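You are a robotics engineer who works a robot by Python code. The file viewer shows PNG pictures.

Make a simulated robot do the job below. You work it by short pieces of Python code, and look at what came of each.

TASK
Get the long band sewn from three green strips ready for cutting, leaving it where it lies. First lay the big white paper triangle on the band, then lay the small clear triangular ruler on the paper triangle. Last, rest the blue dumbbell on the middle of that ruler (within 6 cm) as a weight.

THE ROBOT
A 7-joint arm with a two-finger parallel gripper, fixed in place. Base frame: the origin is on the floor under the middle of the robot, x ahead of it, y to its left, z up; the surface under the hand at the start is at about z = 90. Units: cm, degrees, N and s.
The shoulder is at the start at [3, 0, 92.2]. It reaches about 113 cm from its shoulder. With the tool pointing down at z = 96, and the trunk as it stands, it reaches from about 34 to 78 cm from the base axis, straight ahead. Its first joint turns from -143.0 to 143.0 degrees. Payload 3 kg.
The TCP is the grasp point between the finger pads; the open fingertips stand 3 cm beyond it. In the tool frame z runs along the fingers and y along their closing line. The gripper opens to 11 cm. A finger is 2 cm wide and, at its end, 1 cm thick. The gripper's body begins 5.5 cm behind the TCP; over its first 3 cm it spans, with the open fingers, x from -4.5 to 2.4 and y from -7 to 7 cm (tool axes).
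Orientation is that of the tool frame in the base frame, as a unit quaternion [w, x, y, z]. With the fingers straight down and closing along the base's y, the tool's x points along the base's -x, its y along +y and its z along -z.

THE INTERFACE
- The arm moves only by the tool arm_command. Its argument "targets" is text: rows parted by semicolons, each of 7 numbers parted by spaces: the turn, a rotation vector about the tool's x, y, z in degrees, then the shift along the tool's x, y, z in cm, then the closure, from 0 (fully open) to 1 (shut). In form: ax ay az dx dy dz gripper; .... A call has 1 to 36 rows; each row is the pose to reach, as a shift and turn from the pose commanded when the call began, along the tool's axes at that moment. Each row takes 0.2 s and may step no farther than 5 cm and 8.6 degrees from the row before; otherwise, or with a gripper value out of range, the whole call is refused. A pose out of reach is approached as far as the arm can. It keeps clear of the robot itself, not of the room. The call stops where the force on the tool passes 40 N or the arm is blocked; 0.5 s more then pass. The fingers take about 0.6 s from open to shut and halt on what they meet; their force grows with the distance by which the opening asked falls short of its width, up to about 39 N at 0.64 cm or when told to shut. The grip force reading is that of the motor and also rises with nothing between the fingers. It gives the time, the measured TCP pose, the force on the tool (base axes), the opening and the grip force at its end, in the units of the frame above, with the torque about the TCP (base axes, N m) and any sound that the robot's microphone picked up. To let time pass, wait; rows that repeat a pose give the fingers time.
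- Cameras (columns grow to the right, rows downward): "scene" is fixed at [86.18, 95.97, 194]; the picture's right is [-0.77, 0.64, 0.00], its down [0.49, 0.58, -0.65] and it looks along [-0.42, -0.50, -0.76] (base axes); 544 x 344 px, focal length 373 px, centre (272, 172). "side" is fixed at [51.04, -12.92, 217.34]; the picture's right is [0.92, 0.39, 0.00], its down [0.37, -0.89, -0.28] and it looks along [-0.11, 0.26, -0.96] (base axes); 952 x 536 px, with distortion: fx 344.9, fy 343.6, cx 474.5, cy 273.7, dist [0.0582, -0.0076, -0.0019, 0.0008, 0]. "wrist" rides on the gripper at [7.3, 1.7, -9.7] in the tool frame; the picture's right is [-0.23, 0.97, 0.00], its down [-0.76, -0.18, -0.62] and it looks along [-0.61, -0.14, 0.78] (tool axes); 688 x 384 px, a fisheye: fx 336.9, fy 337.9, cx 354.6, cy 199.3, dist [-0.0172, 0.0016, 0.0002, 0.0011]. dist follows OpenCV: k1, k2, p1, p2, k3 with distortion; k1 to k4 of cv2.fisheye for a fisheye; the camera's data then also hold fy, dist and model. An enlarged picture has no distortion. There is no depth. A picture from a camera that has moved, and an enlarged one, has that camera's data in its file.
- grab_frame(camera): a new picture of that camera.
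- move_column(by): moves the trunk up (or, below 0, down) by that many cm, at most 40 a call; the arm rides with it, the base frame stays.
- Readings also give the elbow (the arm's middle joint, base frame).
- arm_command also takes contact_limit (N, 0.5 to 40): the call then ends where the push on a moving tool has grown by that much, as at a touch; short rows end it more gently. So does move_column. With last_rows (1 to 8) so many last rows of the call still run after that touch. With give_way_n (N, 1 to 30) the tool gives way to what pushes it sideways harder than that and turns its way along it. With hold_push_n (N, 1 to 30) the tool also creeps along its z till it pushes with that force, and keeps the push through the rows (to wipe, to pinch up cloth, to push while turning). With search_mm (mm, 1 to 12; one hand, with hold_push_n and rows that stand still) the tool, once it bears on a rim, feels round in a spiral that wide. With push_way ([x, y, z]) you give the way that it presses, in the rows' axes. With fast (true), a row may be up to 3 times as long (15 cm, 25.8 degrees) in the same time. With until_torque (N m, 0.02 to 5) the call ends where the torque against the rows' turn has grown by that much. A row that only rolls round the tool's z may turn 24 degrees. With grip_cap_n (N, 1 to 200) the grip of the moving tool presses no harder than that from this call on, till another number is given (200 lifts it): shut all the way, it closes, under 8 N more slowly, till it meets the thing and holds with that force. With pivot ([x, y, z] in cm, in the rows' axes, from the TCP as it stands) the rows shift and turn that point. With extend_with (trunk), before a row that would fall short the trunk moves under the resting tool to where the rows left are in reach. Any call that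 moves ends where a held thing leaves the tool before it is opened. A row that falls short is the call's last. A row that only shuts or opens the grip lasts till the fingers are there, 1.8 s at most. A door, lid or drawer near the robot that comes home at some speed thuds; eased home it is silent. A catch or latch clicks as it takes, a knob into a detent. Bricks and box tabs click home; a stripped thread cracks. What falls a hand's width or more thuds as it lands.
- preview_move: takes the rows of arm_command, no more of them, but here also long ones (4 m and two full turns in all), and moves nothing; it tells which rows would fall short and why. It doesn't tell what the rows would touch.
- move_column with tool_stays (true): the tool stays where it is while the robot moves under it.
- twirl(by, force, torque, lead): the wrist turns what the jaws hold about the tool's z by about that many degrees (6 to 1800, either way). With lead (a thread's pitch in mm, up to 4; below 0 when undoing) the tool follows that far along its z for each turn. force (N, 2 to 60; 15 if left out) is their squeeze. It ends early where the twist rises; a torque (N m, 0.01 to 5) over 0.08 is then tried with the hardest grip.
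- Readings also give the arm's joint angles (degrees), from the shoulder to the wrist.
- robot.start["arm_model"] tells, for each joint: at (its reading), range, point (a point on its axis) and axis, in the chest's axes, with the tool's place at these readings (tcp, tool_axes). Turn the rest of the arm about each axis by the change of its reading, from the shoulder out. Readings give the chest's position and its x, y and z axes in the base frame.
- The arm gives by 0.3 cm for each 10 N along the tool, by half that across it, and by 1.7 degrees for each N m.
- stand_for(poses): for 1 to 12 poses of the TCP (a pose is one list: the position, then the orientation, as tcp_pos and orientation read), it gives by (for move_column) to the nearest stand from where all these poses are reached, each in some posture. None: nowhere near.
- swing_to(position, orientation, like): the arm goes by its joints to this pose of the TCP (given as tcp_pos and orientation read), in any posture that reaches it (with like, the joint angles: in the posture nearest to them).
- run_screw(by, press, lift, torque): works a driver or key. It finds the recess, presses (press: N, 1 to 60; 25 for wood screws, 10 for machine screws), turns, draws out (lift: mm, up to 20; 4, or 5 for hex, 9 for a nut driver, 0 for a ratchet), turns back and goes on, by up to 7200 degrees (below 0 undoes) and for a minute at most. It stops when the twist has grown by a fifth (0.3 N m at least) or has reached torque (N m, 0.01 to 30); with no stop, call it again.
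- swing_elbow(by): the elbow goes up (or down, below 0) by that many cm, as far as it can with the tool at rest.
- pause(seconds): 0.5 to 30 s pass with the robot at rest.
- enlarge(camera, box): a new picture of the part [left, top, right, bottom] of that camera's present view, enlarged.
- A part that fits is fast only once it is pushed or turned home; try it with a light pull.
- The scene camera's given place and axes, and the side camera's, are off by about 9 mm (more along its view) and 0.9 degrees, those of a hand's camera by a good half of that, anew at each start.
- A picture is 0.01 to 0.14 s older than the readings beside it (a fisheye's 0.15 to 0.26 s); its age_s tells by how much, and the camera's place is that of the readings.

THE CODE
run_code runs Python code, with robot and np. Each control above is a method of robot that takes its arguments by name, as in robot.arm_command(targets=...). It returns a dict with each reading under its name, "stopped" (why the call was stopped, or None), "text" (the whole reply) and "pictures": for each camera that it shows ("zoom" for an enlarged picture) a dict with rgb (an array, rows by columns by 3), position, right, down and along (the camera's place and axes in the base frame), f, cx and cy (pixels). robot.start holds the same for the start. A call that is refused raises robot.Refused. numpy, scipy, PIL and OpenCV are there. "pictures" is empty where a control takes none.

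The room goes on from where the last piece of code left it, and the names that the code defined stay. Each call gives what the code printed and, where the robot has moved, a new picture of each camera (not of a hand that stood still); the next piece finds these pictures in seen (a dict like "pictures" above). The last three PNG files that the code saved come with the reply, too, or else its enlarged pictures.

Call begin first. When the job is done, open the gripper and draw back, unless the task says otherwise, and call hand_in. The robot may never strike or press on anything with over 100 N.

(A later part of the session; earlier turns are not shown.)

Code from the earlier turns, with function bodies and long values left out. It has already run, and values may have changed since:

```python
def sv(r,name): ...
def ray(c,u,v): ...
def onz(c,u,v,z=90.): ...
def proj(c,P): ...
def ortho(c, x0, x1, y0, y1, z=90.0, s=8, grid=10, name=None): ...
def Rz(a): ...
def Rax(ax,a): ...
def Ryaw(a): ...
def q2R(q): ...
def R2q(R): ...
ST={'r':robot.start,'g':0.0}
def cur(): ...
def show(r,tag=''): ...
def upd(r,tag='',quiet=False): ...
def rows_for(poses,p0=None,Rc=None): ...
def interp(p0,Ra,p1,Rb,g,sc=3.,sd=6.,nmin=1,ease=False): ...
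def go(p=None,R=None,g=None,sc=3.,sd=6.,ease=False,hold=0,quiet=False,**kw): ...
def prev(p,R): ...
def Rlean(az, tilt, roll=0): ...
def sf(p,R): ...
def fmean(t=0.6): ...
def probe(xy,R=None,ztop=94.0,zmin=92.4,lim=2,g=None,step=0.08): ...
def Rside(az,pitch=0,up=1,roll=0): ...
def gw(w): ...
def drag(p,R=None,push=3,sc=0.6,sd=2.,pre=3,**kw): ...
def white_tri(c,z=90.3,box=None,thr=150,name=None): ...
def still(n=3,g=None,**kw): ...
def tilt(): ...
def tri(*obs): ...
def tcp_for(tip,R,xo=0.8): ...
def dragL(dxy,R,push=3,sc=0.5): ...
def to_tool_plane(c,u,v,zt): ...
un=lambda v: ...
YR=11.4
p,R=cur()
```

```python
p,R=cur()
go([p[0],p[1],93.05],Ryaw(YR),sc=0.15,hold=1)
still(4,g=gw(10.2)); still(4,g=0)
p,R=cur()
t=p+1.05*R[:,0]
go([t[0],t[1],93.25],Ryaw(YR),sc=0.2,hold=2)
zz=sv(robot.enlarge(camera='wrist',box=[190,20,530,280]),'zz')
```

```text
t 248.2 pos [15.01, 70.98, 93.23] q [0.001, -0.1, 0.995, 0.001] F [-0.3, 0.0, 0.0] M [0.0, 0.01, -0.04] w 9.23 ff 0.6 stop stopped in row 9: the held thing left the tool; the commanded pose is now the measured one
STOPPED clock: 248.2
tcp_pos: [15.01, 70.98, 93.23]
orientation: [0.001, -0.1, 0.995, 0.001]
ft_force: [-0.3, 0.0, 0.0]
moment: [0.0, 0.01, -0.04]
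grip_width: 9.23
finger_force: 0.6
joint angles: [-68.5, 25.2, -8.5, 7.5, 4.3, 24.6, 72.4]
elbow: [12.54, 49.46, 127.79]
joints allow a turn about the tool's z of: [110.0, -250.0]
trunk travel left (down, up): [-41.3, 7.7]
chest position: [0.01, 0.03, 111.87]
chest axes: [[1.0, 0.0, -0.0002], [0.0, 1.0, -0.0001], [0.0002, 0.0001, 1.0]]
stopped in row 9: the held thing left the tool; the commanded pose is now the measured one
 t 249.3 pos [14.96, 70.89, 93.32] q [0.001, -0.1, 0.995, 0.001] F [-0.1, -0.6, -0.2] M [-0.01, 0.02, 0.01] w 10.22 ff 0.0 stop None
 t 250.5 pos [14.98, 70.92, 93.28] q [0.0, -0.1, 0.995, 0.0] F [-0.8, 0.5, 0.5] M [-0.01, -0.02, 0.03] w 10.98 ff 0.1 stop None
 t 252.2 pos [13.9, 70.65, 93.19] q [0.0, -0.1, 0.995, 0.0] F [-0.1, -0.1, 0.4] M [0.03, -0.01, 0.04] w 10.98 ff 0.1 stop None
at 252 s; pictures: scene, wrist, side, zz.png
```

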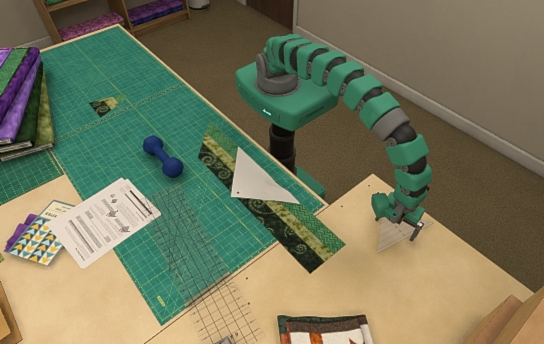

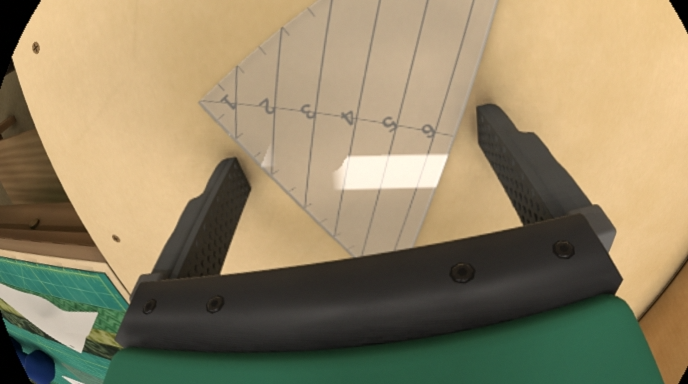

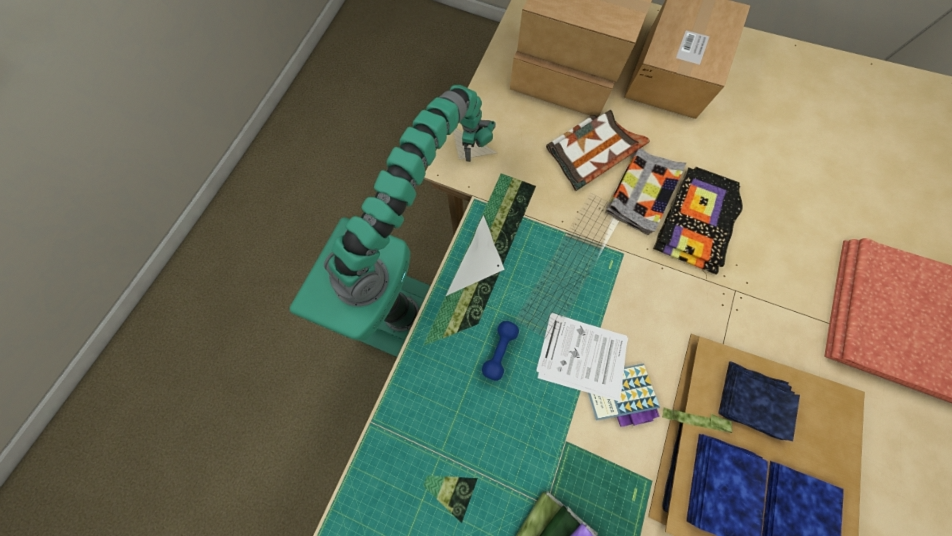

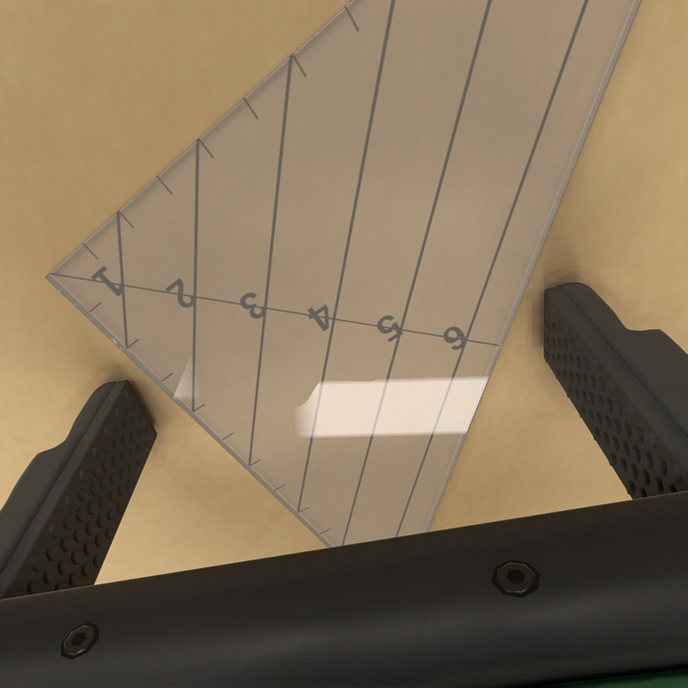

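```python
def rul_tool(zz,apx,midpx):
    p,R=cur(); zt=p[2]-90.27
    a=to_tool_plane(zz,*apx,zt)-[0,.2,0]; m=to_tool_plane(zz,*midpx,zt)-[0,.2,0]
    G=(a+2*m)/3; h=np.linalg.norm(a-m); ang=np.degrees(np.arctan2((a-m)[0],-(a-m)[1]))
    print('apex',a.round(2),'mid',m.round(2),'h',h.round(2),'COM',G.round(2),'ang',ang.round(1))
    return G
G=rul_tool(zz,(46,275),(499,345))
p,R=cur()
t=p+(G[0]-0.7)*R[:,0]+(G[1]-0.86)*R[:,1]
go([t[0],t[1],93.25],Ryaw(YR),sc=0.2,hold=1)
r=robot.arm_command(targets=rows_for(interp(cur()[0],cur()[1],np.array([t[0],t[1],92.7]),Ryaw(YR),0,0.04)),contact_limit=1.5); upd(r)
still(3,g=gw(10.7),grip_cap_n=3)
for i in range(4): still(3,g=gw(9.6))
zz=sv(robot.enlarge(camera='wrist',box=[190,20,530,280]),'zz')
```

```text
apex [ 4.23 -5.93  2.92] mid [-0.12  4.44  2.92] h 11.24 COM [1.33 0.98 2.92] ang 22.7
 t 253.4 pos [13.27, 70.84, 93.2] q [0.001, -0.099, 0.995, 0.001] F [-0.1, 0.4, -0.2] M [-0.05, -0.01, 0.0] w 10.98 ff 0.1 stop None
 t 256.1 pos [13.33, 70.55, 92.99] q [0.0, -0.099, 0.995, 0.0] F [0.3, 0.8, 0.8] M [-0.05, 0.0, -0.02] w 10.97 ff 0.0 stop stopped in row 11: the force on the tool changed by as much as was asked; the commanded pose now lies on the row's line, as far along as the tool got
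 t 256.8 pos [13.34, 70.54, 92.99] q [0.0, -0.099, 0.995, 0.0] F [-0.1, 0.1, 1.5] M [-0.06, -0.04, -0.03] w 10.67 ff 0.0 stop None
 t 258.2 pos [13.38, 70.5, 92.99] q [0.0, -0.099, 0.995, 0.0] F [-0.4, -0.8, 3.3] M [0.15, 0.05, 0.0] w 9.92 ff 0.0 stop stopped in row 3: the held thing left the tool; the commanded pose is now the measured one
 t 259.0 pos [13.42, 70.66, 92.99] q [0.0, -0.1, 0.995, 0.0] F [0.0, 0.1, 1.9] M [-0.07, -0.01, 0.01] w 9.59 ff 0.0 stop None
 t 259.7 pos [13.42, 70.66, 92.99] q [0.0, -0.1, 0.995, 0.0] F [-1.4, -0.4, 0.9] M [-0.08, 0.0, -0.05] w 9.59 ff 0.0 stop None
 t 260.4 pos [13.42, 70.66, 92.99] q [0.0, -0.1, 0.995, 0.0] F [-0.4, 0.7, 1.3] M [-0.07, 0.0, -0.02] w 9.59 ff 0.1 stop None
at 260 s; pictures: scene, wrist, side, zz.png
```

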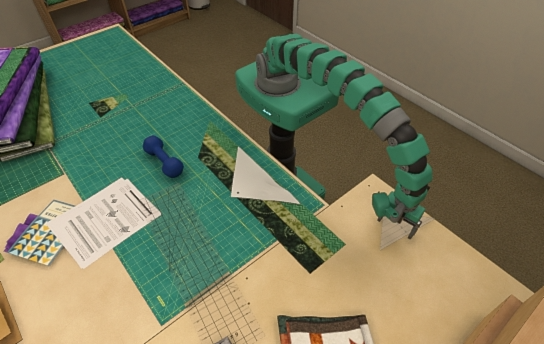

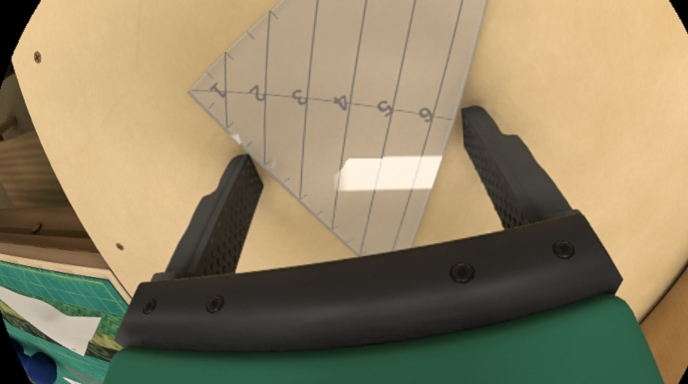

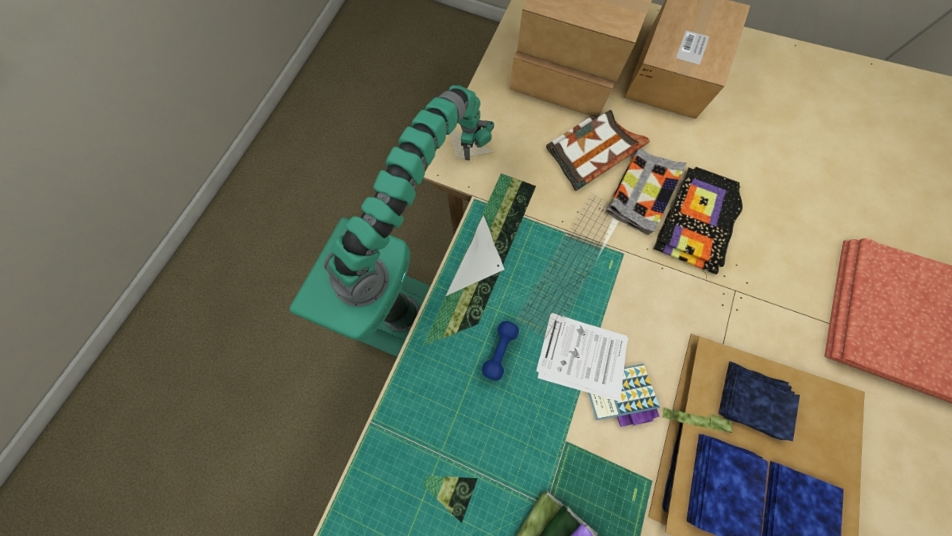

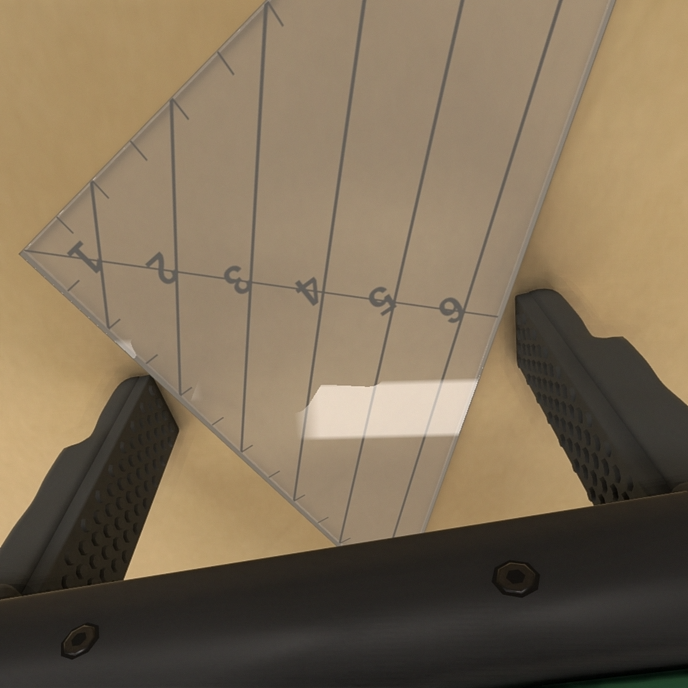

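```python
still(4,g=0,grip_cap_n=200)
p,R=cur()
go(p+[0,0,3],R,sc=0.5)
go([11,69,106],Ryaw(YR),ease=True)
print('place, hyp grasp')
for up in (-1,1):
  for pitch in (15,25,40):
    print(up,pitch,[(az,sf(np.array([32.5,26.3,93.3])-3*Rside(az,pitch,up)[:,2],Rside(az,pitch,up))) for az in (-60,-45,-30,-15,0,15,30,60,75,90,120)])
print('place, apex grasp')
for pitch in (20,30,45):
    print(pitch,[(az,sf(np.array([39.5,26.3,93.5])-3*Rside(az,pitch,-1)[:,2],Rside(az,pitch,-1))) for az in (-120,-90,-60,90,120,135,150,165,180)])
print('pick E1')
for y in (60,68,76,84):
    print(y,[(az,sf([-2,y,90.1],Rside(az,0,-1))) for az in (-30,-15,0,15,30,45,60,75)])
print('pick E2')
for x in (6,12):
    print(x,[(az,sf([x,49,90.1],Rside(az,0,-1))) for az in (15,30,45,60,75,90,105,120,135,150)])
```

```text
t 261.3 pos [13.44, 70.66, 92.99] q [0.0, -0.1, 0.995, 0.0] F [0.4, -1.1, 1.5] M [0.12, 0.01, 0.04] w 10.99 ff 0.1 stop stopped in row 1: the force on the tool passed its limit at 49 N (the readings are from after the stop); the commanded pose is now the measured one
 t 262.7 pos [13.26, 70.54, 96.06] q [0.0, -0.099, 0.995, 0.0] F [0.7, -0.3, -0.7] M [0.0, -0.04, 0.01] w 11.0 ff 0.1 stop None
 t 264.7 pos [11.07, 69.04, 106.11] q [0.0, -0.099, 0.995, 0.0] F [-0.1, -0.4, -0.1] M [0.01, -0.03, 0.02] w 11.0 ff 0.1 stop None
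place, hyp grasp
-1 15 [(-60, 0.0), (-45, 0.0), (-30, 0.0), (-15, 0.0), (0, -40.0), (15, None), (30, None), (60, None), (75, None), (90, 0.0), (120, 0.0)]
-1 25 [(-60, 0.0), (-45, 0.0), (-30, 0.0), (-15, 0.0), (0, -40.0), (15, None), (30, None), (60, None), (75, -40.0), (90, -30.0), (120, 0.0)]
-1 40 [(-60, 0.0), (-45, 0.0), (-30, 0.0), (-15, -20.0), (0, -30.0), (15, -40.0), (30, -40.0), (60, -40.0), (75, -40.0), (90, -30.0), (120, 0.0)]
1 15 [(-60, 0.0), (-45, 0.0), (-30, 0.0), (-15, 0.0), (0, -40.0), (15, None), (30, None), (60, None), (75, None), (90, 0.0), (120, 0.0)]
1 25 [(-60, 0.0), (-45, 0.0), (-30, 0.0), (-15, 0.0), (0, -40.0), (15, None), (30, None), (60, None), (75, -40.0), (90, -30.0), (120, 0.0)]
1 40 [(-60, 0.0), (-45, 0.0), (-30, 0.0), (-15, -20.0), (0, -30.0), (15, -40.0), (30, -40.0), (60, -40.0), (75, -40.0), (90, -30.0), (120, 0.0)]
place, apex grasp
20 [(-120, None), (-90, 0.0), (-60, 0.0), (90, 0.0), (120, 0.0), (135, 0.0), (150, 0.0), (165, 0.0), (180, None)]
30 [(-120, None), (-90, 0.0), (-60, 0.0), (90, 0.0), (120, 0.0), (135, 0.0), (150, 0.0), (165, 0.0), (180, 0.0)]
45 [(-120, 0.0), (-90, 0.0), (-60, 0.0), (90, 0.0), (120, 0.0), (135, 0.0), (150, 0.0), (165, 0.0), (180, 0.0)]
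pick E1
60 [(-30, None), (-15, None), (0, 0.0), (15, 0.0), (30, 0.0), (45, 0.0), (60, 0.0), (75, 0.0)]
68 [(-30, None), (-15, None), (0, -10.0), (15, 0.0), (30, 0.0), (45, 0.0), (60, 0.0), (75, 0.0)]
76 [(-30, None), (-15, None), (0, None), (15, -20.0), (30, 0.0), (45, 0.0), (60, 0.0), (75, 0.0)]
84 [(-30, None), (-15, None), (0, None), (15, None), (30, -20.0), (45, 0.0), (60, 0.0), (75, 0.0)]
pick E2
6 [(15, 0.0), (30, 0.0), (45, 0.0), (60, 0.0), (75, None), (90, None), (105, 0.0), (120, 0.0), (135, 0.0), (150, 0.0)]
12 [(15, 0.0), (30, 0.0), (45, 0.0), (60, 0.0), (75, 0.0), (90, None), (105, 0.0), (120, 0.0), (135, 0.0), (150, 0.0)]
at 265 s; hardest force stop 49 N; pictures: scene, wrist, side
```

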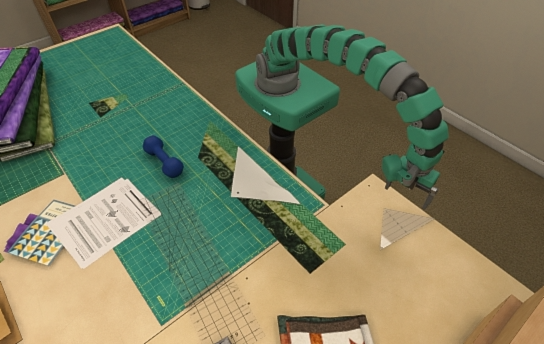

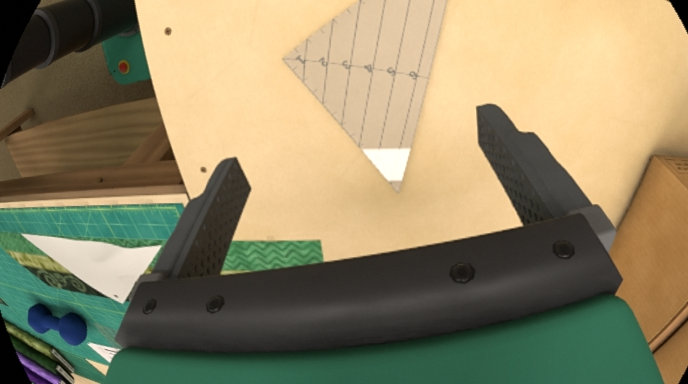

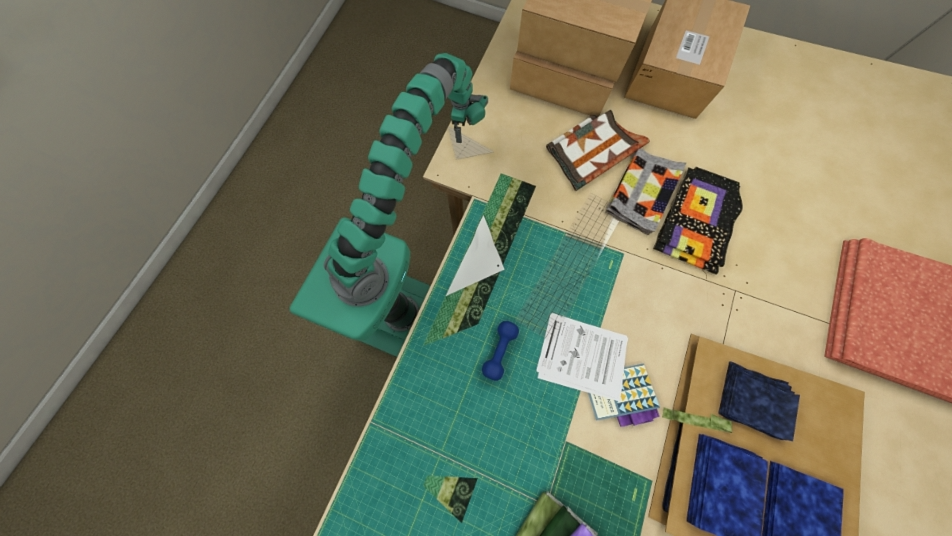

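```python
w=robot.grab_frame(camera='wrist')['pictures']['wrist']
ap=onz(w,283,60,90.27)[:2]; Q=onz(w,399,192,90.27)[:2]; mid=onz(w,428,78,90.27)[:2]; P=2*mid-Q
bis=un(un(ap-Q)+un(P-Q)); G=(ap+P+Q)/3
YR=np.degrees(np.arctan2(-bis[1],-bis[0])); print(ap,Q,mid,P,G,YR)
tc=Q+11.2*bis-0.25*Ryaw(YR)[:2,1]
go([tc[0],tc[1],94.0],Ryaw(YR),sc=1,ease=True,hold=2)
zz=sv(robot.enlarge(camera='wrist',box=[190,20,530,280]),'zz')
```

```text
[ 9.98730579 63.62925374] [23.12377455 73.02082609] [11.83088659 74.92448389] [ 0.53799862 76.82814169] [11.21635966 71.15940718] 12.996700684658975
 t 269.5 pos [12.32, 70.43, 93.78] q [0.002, -0.112, 0.994, 0.001] F [-0.4, 0.0, -0.1] M [-0.05, -0.04, 0.04] w 11.0 ff 0.1 stop None
at 270 s; pictures: scene, wrist, side, zz.png
```

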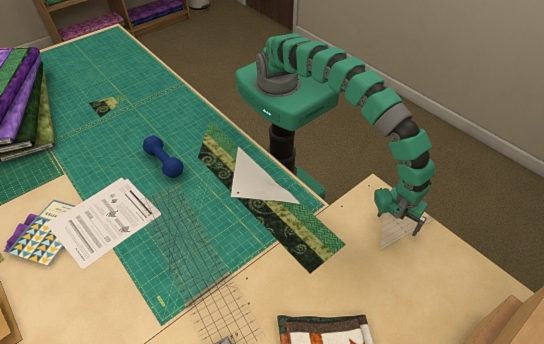

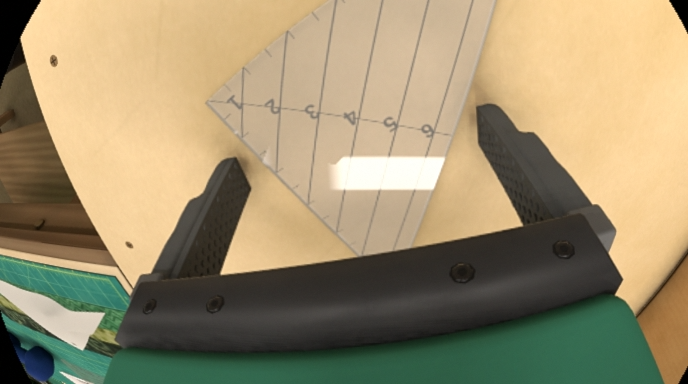

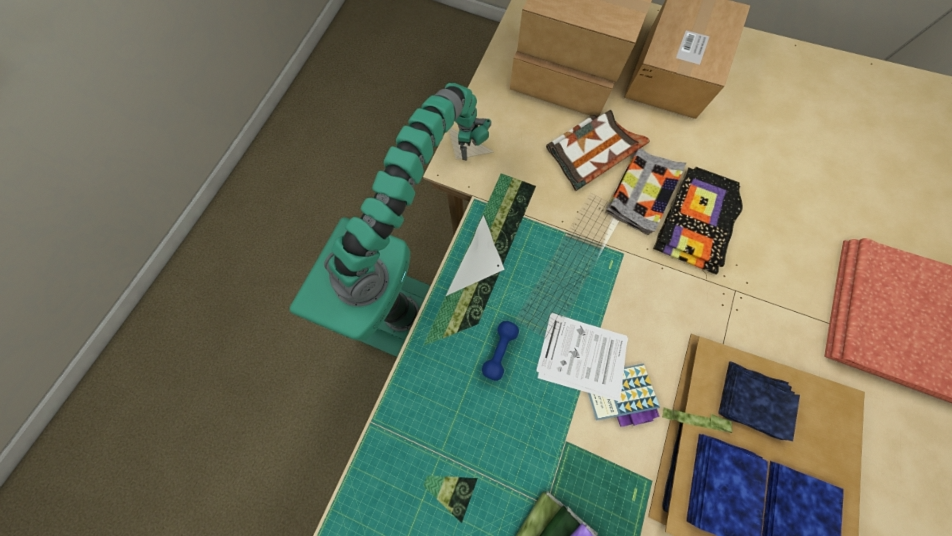

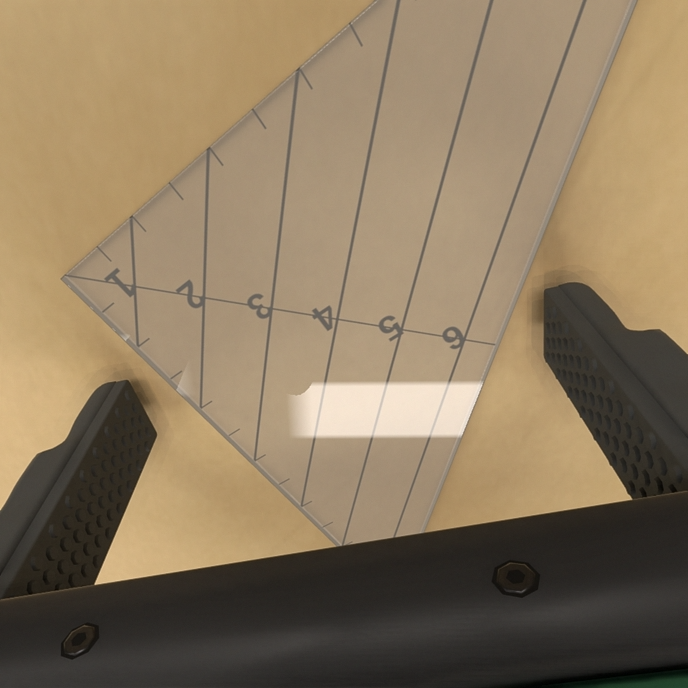

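```python
def nudge(d,sc=0.1,hold=1,quiet=True,**kw):
    p,R=cur(); d=np.array(d,float)
    ps=interp(p,R,p+d,R,ST['g'],sc)+[(p+d,R,ST['g'])]*hold
    return upd(robot.arm_command(targets=rows_for(ps),**kw),quiet=quiet)
G=rul_tool(zz,(62,276),(495,344))
p,R=cur()
t=p+(G[0]-0.85)*R[:,0]+(G[1]-0.86)*R[:,1]; t[2]=93.3
nudge(t-p,quiet=False)
t[2]=93.05
for i in range(4):
    p,R=cur(); e=t-p
    if abs(e[2])<0.03 and np.linalg.norm(e)<0.12: break
    nudge(e*[1,1,0.8],sc=0.04,quiet=False,contact_limit=2.5)
print(fmean(),tilt())
still(3,g=gw(10.65),grip_cap_n=7)
still(3,g=gw(10.3))
still(3,g=gw(9.95))
still(3)
zz=sv(robot.enlarge(camera='wrist',box=[190,20,530,280]),'zz')
```

```text
apex [ 4.07 -6.13  3.51] mid [-0.26  4.26  3.51] h 11.26 COM [1.18 0.8  3.51] ang 22.7
 t 271.0 pos [11.98, 70.2, 93.32] q [0.003, -0.112, 0.994, 0.001] F [-0.7, -0.1, -0.2] M [-0.02, -0.01, 0.0] w 11.0 ff 0.0 stop None
 t 272.6 pos [12.02, 70.19, 93.13] q [0.002, -0.112, 0.994, 0.001] F [-0.3, 0.2, 0.1] M [0.03, -0.01, -0.01] w 11.0 ff 0.1 stop None
 t 273.8 pos [12.12, 70.25, 92.98] q [0.002, -0.112, 0.994, 0.001] F [-0.5, -0.6, 0.7] M [0.04, 0.01, -0.03] w 10.99 ff 0.2 stop None
 t 275.0 pos [11.95, 70.42, 93.12] q [0.002, -0.112, 0.994, 0.001] F [-0.5, -0.7, -0.4] M [0.01, 0.01, -0.02] w 11.0 ff 0.0 stop None
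 t 276.2 pos [11.96, 70.34, 92.9] q [0.002, -0.112, 0.994, 0.001] F [0.1, 0.7, -0.6] M [-0.04, -0.02, 0.0] w 11.0 ff 0.1 stop None
[0.2 0.4 0.1] tool y z-comp deg 0.09, tool x z-comp deg -0.24
 t 277.6 pos [11.98, 70.35, 92.94] q [0.002, -0.112, 0.994, 0.001] F [0.4, -0.4, -0.2] M [0.0, 0.02, 0.02] w 10.62 ff 1.1 stop None
 t 278.6 pos [11.95, 70.28, 93.02] q [0.002, -0.112, 0.994, 0.0] F [0.1, -0.1, 0.1] M [0.03, 0.0, -0.01] w 10.36 ff 6.0 stop None
 t 279.4 pos [11.95, 70.29, 93.03] q [0.002, -0.112, 0.994, 0.0] F [-0.7, 0.9, 0.3] M [-0.02, 0.01, -0.03] w 10.36 ff 6.1 stop None
 t 280.1 pos [11.95, 70.29, 93.03] q [0.002, -0.112, 0.994, 0.0] F [0.9, -0.1, -0.3] M [0.0, 0.0, 0.0] w 10.36 ff 6.6 stop None
at 280 s; pictures: scene, wrist, side, zz.png
```

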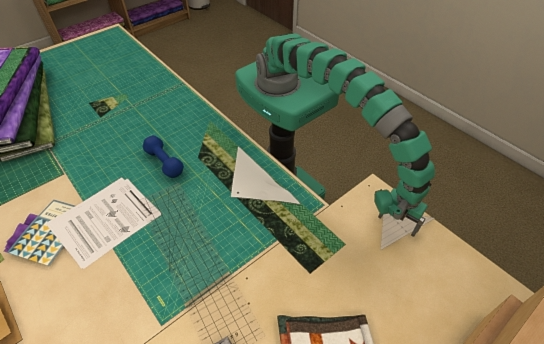

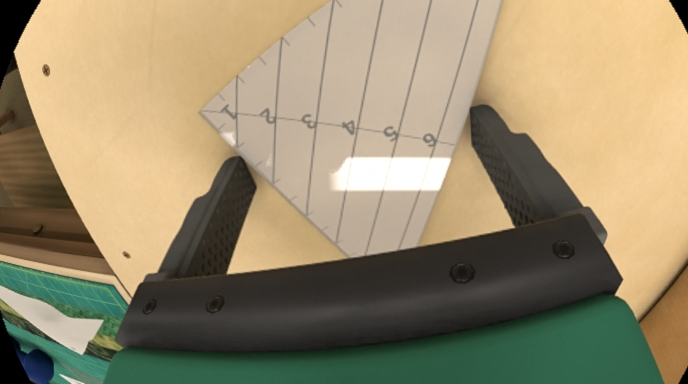

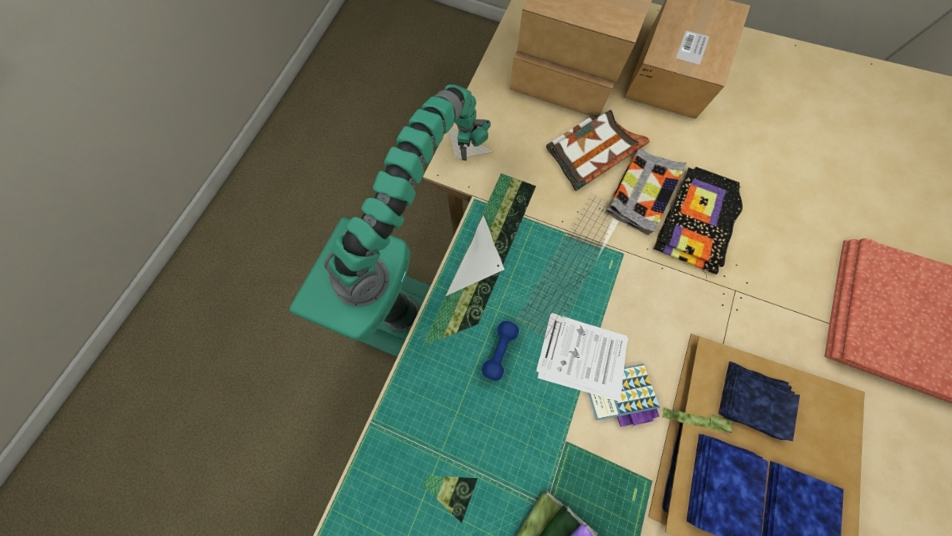

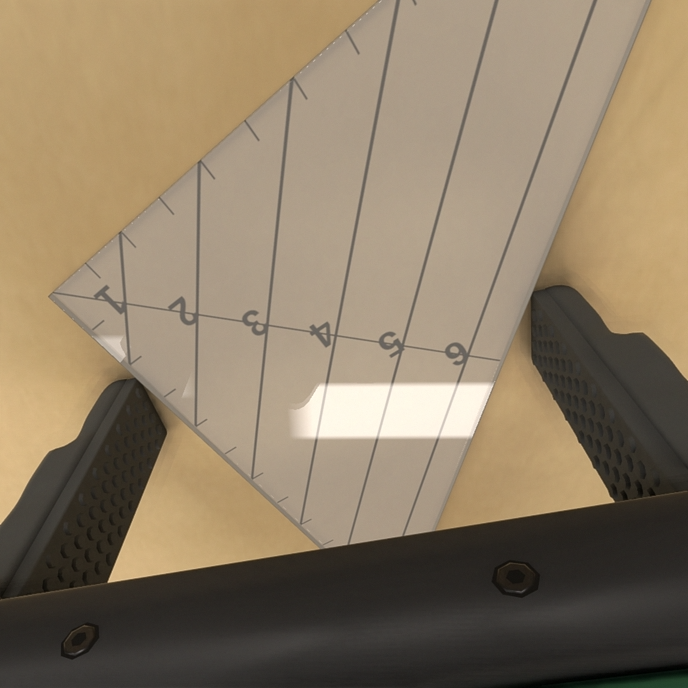

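```python
nudge([0,0,1.5],sc=0.15,quiet=False)
for i in range(3): upd(robot.pause(seconds=2))
zz=sv(robot.enlarge(camera='wrist',box=[190,20,530,280]),'zz')
z1=sv(robot.enlarge(camera='scene',box=[360,185,450,265]),'z1')
```

```text
t 282.4 pos [12.09, 70.27, 94.7] q [0.002, -0.112, 0.994, 0.0] F [0.4, -0.9, -0.1] M [0.01, -0.02, 0.01] w 10.36 ff 6.0 stop None
 t 284.4 pos [12.09, 70.27, 94.68] q [0.002, -0.112, 0.994, 0.0] F [0.2, -0.6, -1.0] M [0.02, 0.0, -0.02] w 10.36 ff 5.6 stop None
 t 286.4 pos [12.09, 70.27, 94.68] q [0.002, -0.112, 0.994, 0.0] F [0.2, -0.2, -0.1] M [0.02, 0.02, -0.04] w 10.36 ff 6.3 stop None
 t 288.4 pos [12.1, 70.27, 94.69] q [0.002, -0.112, 0.994, 0.0] F [0.0, 0.2, -1.0] M [0.01, 0.0, 0.03] w 10.36 ff 6.1 stop None
at 288 s; pictures: scene, wrist, side, zz.png, z1.png
```

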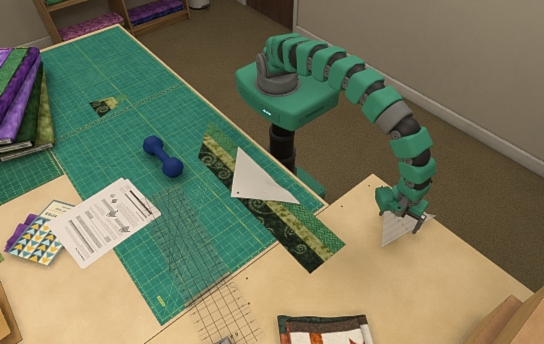

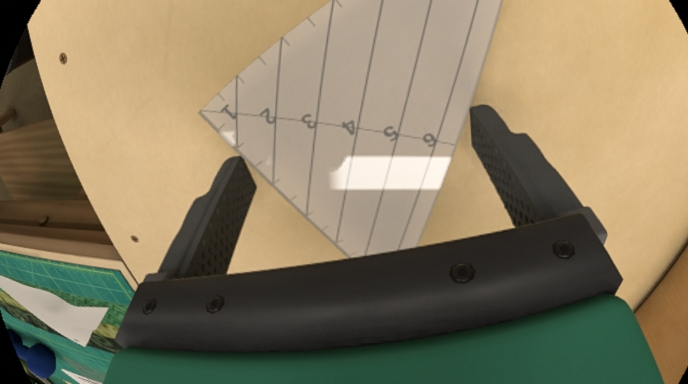

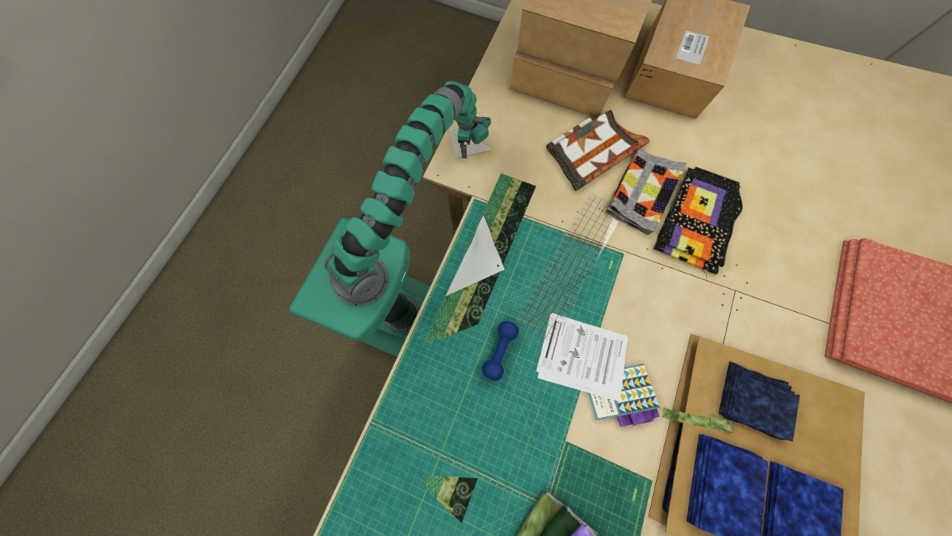

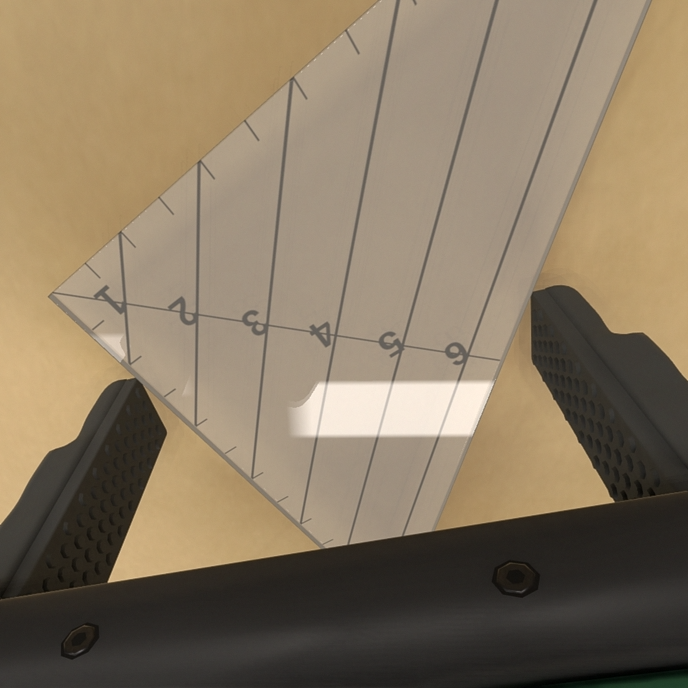

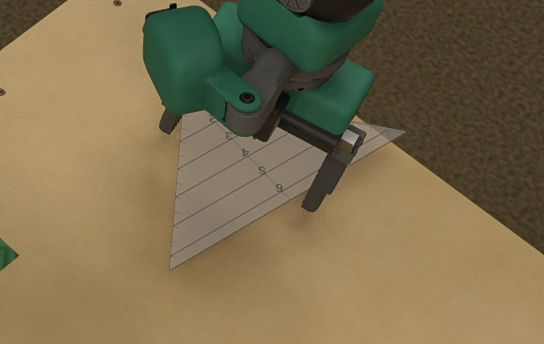

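```python
p,R=cur()
a=to_tool_plane(zz,50,294,2.72)-[0,.2,0]; m=to_tool_plane(zz,500,360,2.72)-[0,.2,0]
ang=np.degrees(np.arctan2((a-m)[0],-(a-m)[1])); Gt=(a+2*m)/3
print(a,m,ang,Gt)
YF=90+ang; RF=Ryaw(YF)
print('apex dir',RF@un(a-m))
target=np.array([35.5,26.3,90.6])-RF@Gt; print('tcp target',target)
way=[([16,67,95.3],Ryaw(YR)),([18,65,95.3],RF),([35,58,95.8],RF),([target[0],target[1],95.8],RF)]
print(robot.preview_move(targets=rows_for([(a_,b_,ST['g']) for a_,b_ in way]))['text'])
def glide(p,R,sc=1.,sd=3.,**kw):
    p0,Ra=cur(); ps=interp(p0,Ra,np.array(p,float),R,ST['g'],sc,sd,ease=True)
    assert len(ps)<=36,len(ps)
    return upd(robot.arm_command(targets=rows_for(ps),**kw))
r=glide(*way[0],sc=0.8)
if not r['stopped']: r=glide([17,66,95.3],Ryaw(YR+50),sd=3)
if not r['stopped']: r=glide(*way[1],sd=3)
```

```text
[ 3.80754876 -5.96716638  2.72      ] [-0.37610955  4.29728735  2.72      ] 22.175172326455538 [1.01844322 0.87580277 2.72      ]
apex dir [1.00000000e+00 1.68329758e-16 1.60258624e-16]
tcp target [35.92662259 27.57367588 93.32      ]
every row is in reach
 t 291.2 pos [15.89, 66.98, 95.12] q [-0.001, -0.112, 0.994, -0.003] F [-0.3, -0.2, 0.1] M [0.01, 0.01, 0.01] w 10.36 ff 6.5 stop None
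 t 296.9 pos [16.91, 66.06, 95.44] q [0.0, -0.525, 0.851, 0.003] F [-0.9, 0.4, -0.8] M [0.01, 0.01, 0.01] w 10.36 ff 5.9 stop None
 t 302.9 pos [18.05, 65.0, 95.29] q [-0.001, 0.829, -0.559, 0.0] F [1.1, 0.2, 0.2] M [0.04, -0.01, -0.01] w 10.36 ff 5.7 stop None
at 303 s; pictures: scene, wrist, side
```

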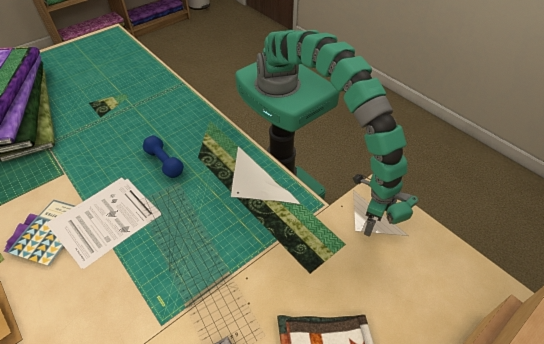

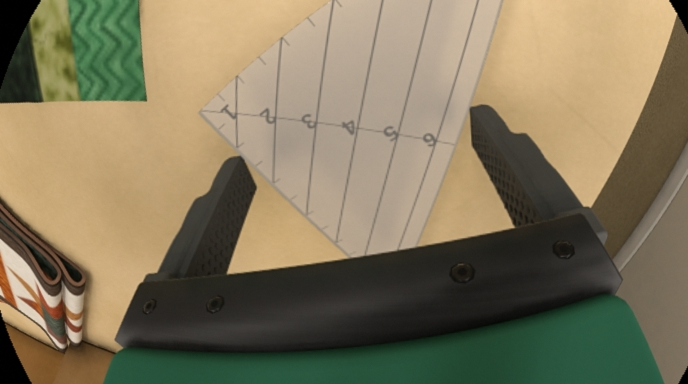

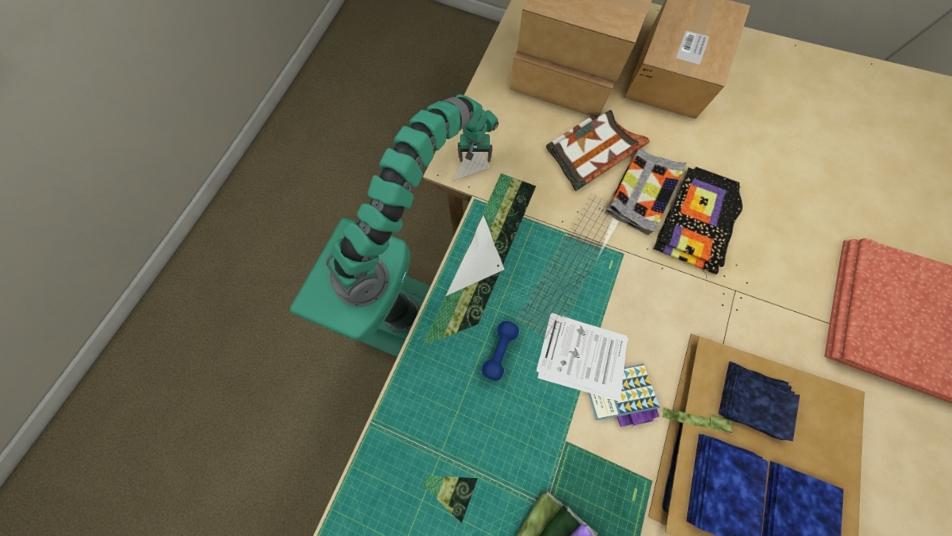

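```python
r=glide([34,59,96.2],RF,sc=1.0)
if not r['stopped']: r=glide([35.5,43,96.4],RF,sc=1.0)
if not r['stopped']: r=glide([target[0],target[1],96.2],RF,sc=1.0)
w=robot.grab_frame(camera='wrist')['pictures']['wrist']
ortho(w,24,52,12,48,z=90.5,s=22,grid=5,name='o1')
z1=sv(robot.enlarge(camera='scene',box=[215,135,315,215]),'z1')
```

```text
t 309.2 pos [34.13, 59.03, 96.13] q [-0.001, 0.831, -0.556, 0.001] F [0.2, 0.0, -0.2] M [0.03, 0.01, 0.01] w 10.36 ff 6.3 stop None
 t 314.9 pos [35.42, 42.91, 96.28] q [0.003, 0.831, -0.557, -0.002] F [0.6, 0.2, -1.3] M [0.04, -0.04, 0.01] w 10.36 ff 6.4 stop None
 t 320.8 pos [35.82, 27.48, 96.3] q [-0.002, 0.829, -0.559, -0.001] F [0.5, -0.7, -0.3] M [0.03, -0.02, -0.02] w 10.36 ff 6.4 stop None
at 321 s; pictures: scene, wrist, side, o1.png, z1.png
```

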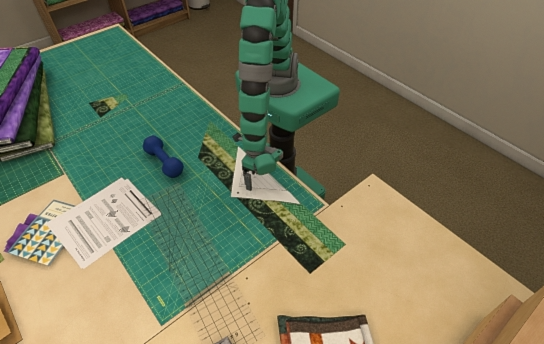

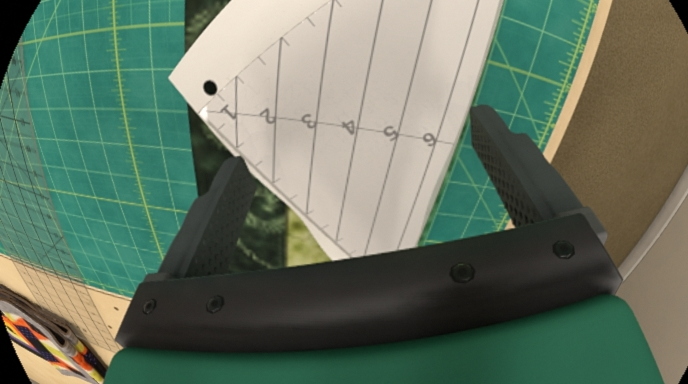

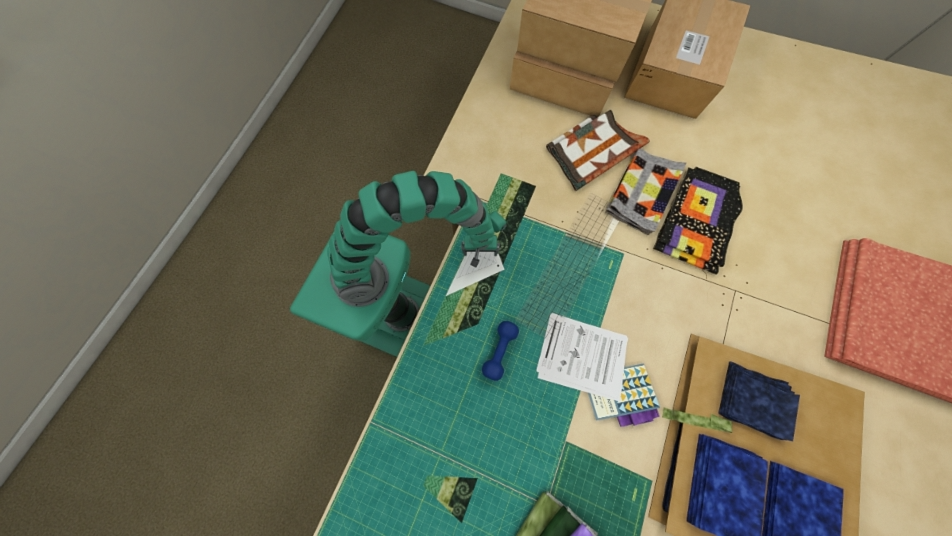

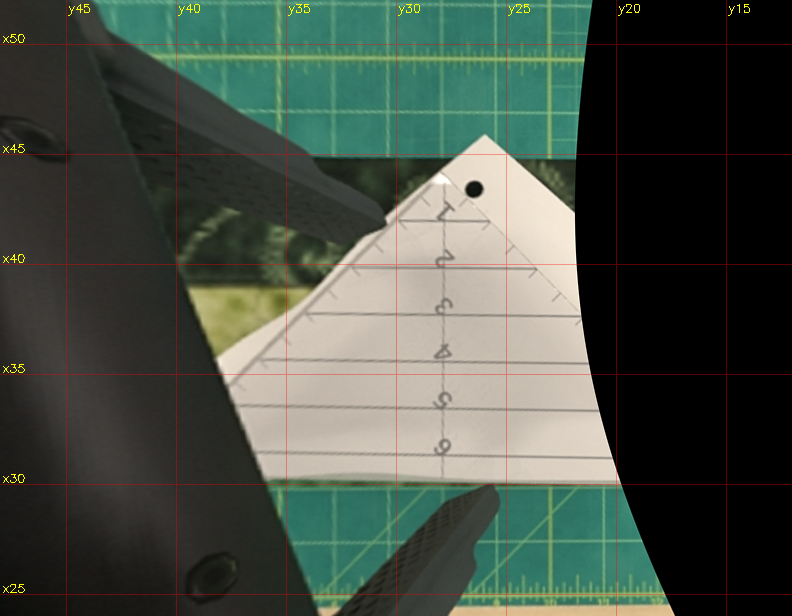

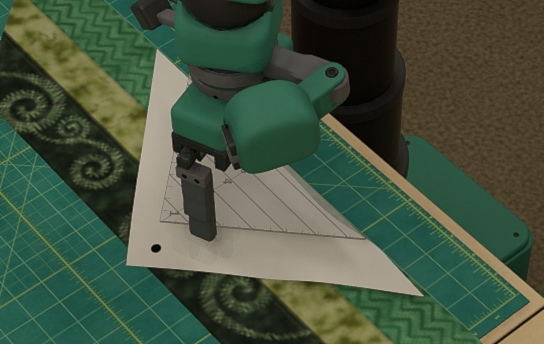

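```python
r=glide([target[0],target[1]-0.1,94.6],RF,sc=0.25)
p,R=cur()
r=nudge([0,0,93.68-p[2]],sc=0.07,quiet=False,contact_limit=2)
print(fmean())
zz=sv(robot.enlarge(camera='wrist',box=[150,10,540,280]),'zz')
z1=sv(robot.enlarge(camera='scene',box=[215,135,315,215]),'z1')
```

```text
t 323.7 pos [35.99, 27.65, 94.62] q [0.001, 0.829, -0.559, 0.001] F [0.5, 0.0, -1.3] M [-0.01, 0.05, 0.02] w 10.36 ff 6.0 stop None
 t 327.1 pos [36.11, 27.53, 93.67] q [0.002, 0.829, -0.559, 0.0] F [-0.3, 1.2, 0.6] M [-0.02, 0.01, 0.03] w 10.34 ff 5.2 stop None
[-0.3 -0.4 -0.3]
at 328 s; pictures: scene, wrist, side, zz.png, z1.png
```

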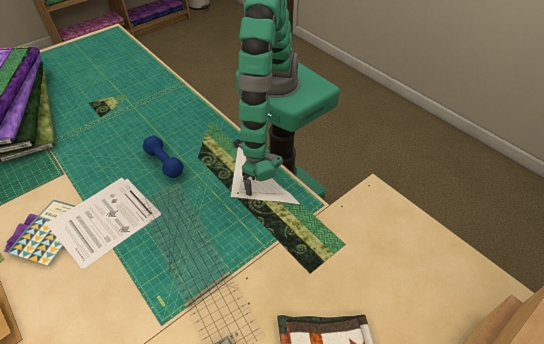

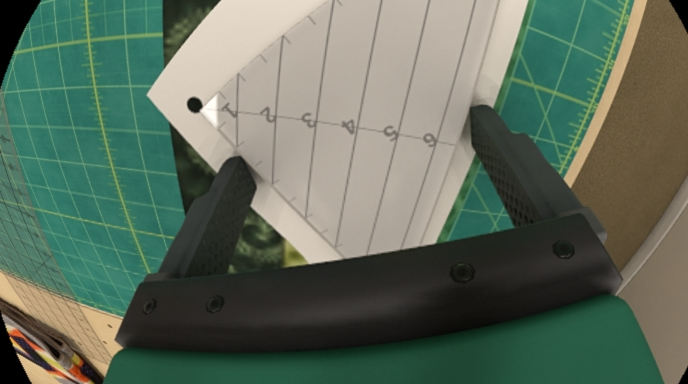

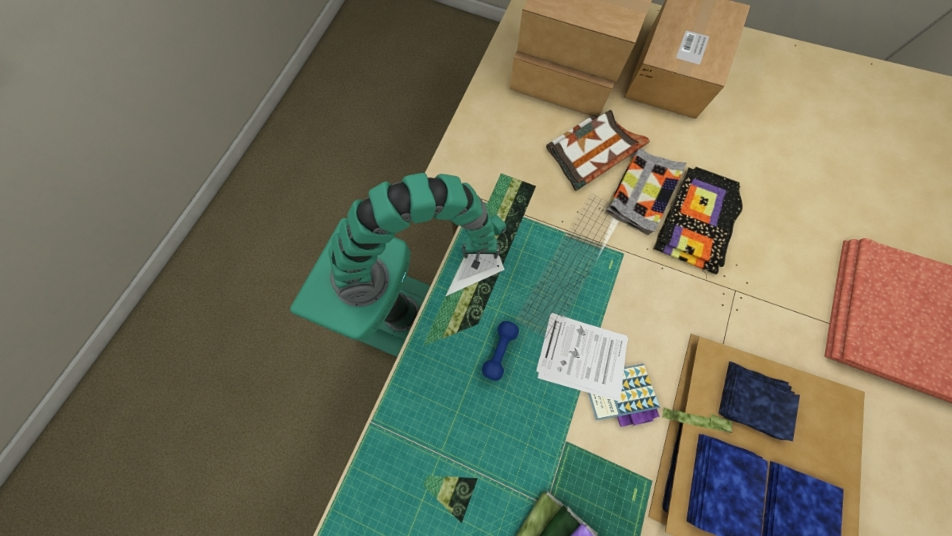

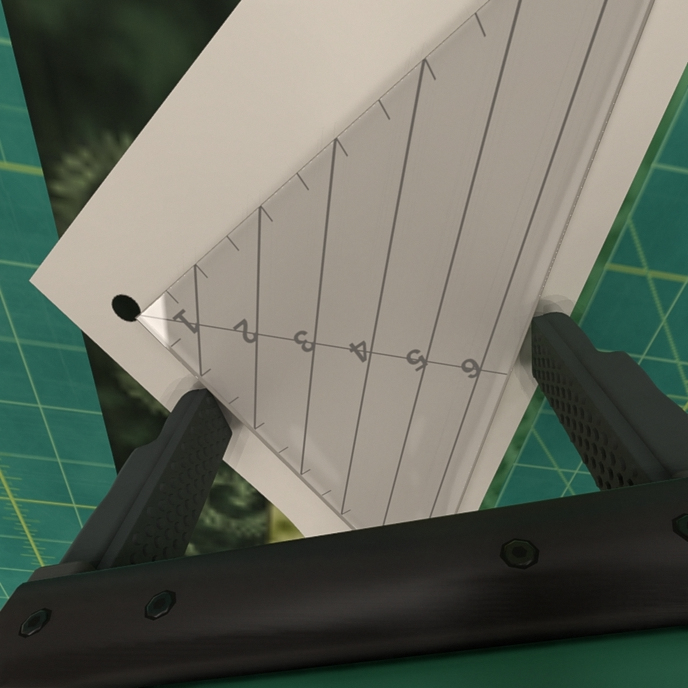

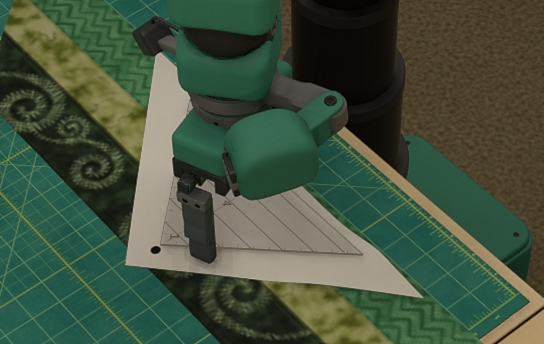

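```python
still(3,g=gw(10.6)); still(3,g=0)
nudge([0,0,3],sc=0.3,quiet=False)
go([36,20,112],Ryaw(90),ease=True,hold=2)
w=robot.grab_frame(camera='wrist')['pictures']['wrist']
ortho(w,24,52,8,50,z=90.7,s=22,grid=5,name='o1')
z1=sv(robot.enlarge(camera='scene',box=[215,135,315,215]),'z1')
```

```text
t 328.5 pos [36.15, 27.53, 93.72] q [0.002, 0.829, -0.559, 0.0] F [0.6, -0.2, 0.0] M [0.0, 0.03, 0.01] w 10.63 ff 0.0 stop None
 t 329.3 pos [36.08, 27.53, 93.7] q [0.001, 0.829, -0.559, 0.0] F [0.2, 0.2, 0.7] M [-0.01, 0.03, 0.04] w 11.01 ff 0.0 stop None
 t 331.6 pos [35.84, 27.63, 96.63] q [0.001, 0.829, -0.559, 0.0] F [-0.1, -0.5, 0.1] M [-0.02, -0.03, 0.02] w 11.01 ff 0.1 stop None
 t 334.7 pos [36.06, 19.97, 111.93] q [-0.001, 0.708, -0.706, 0.003] F [0.2, -0.6, 0.1] M [-0.02, 0.0, -0.03] w 11.01 ff 0.1 stop None
at 335 s; pictures: scene, wrist, side, o1.png, z1.png
```

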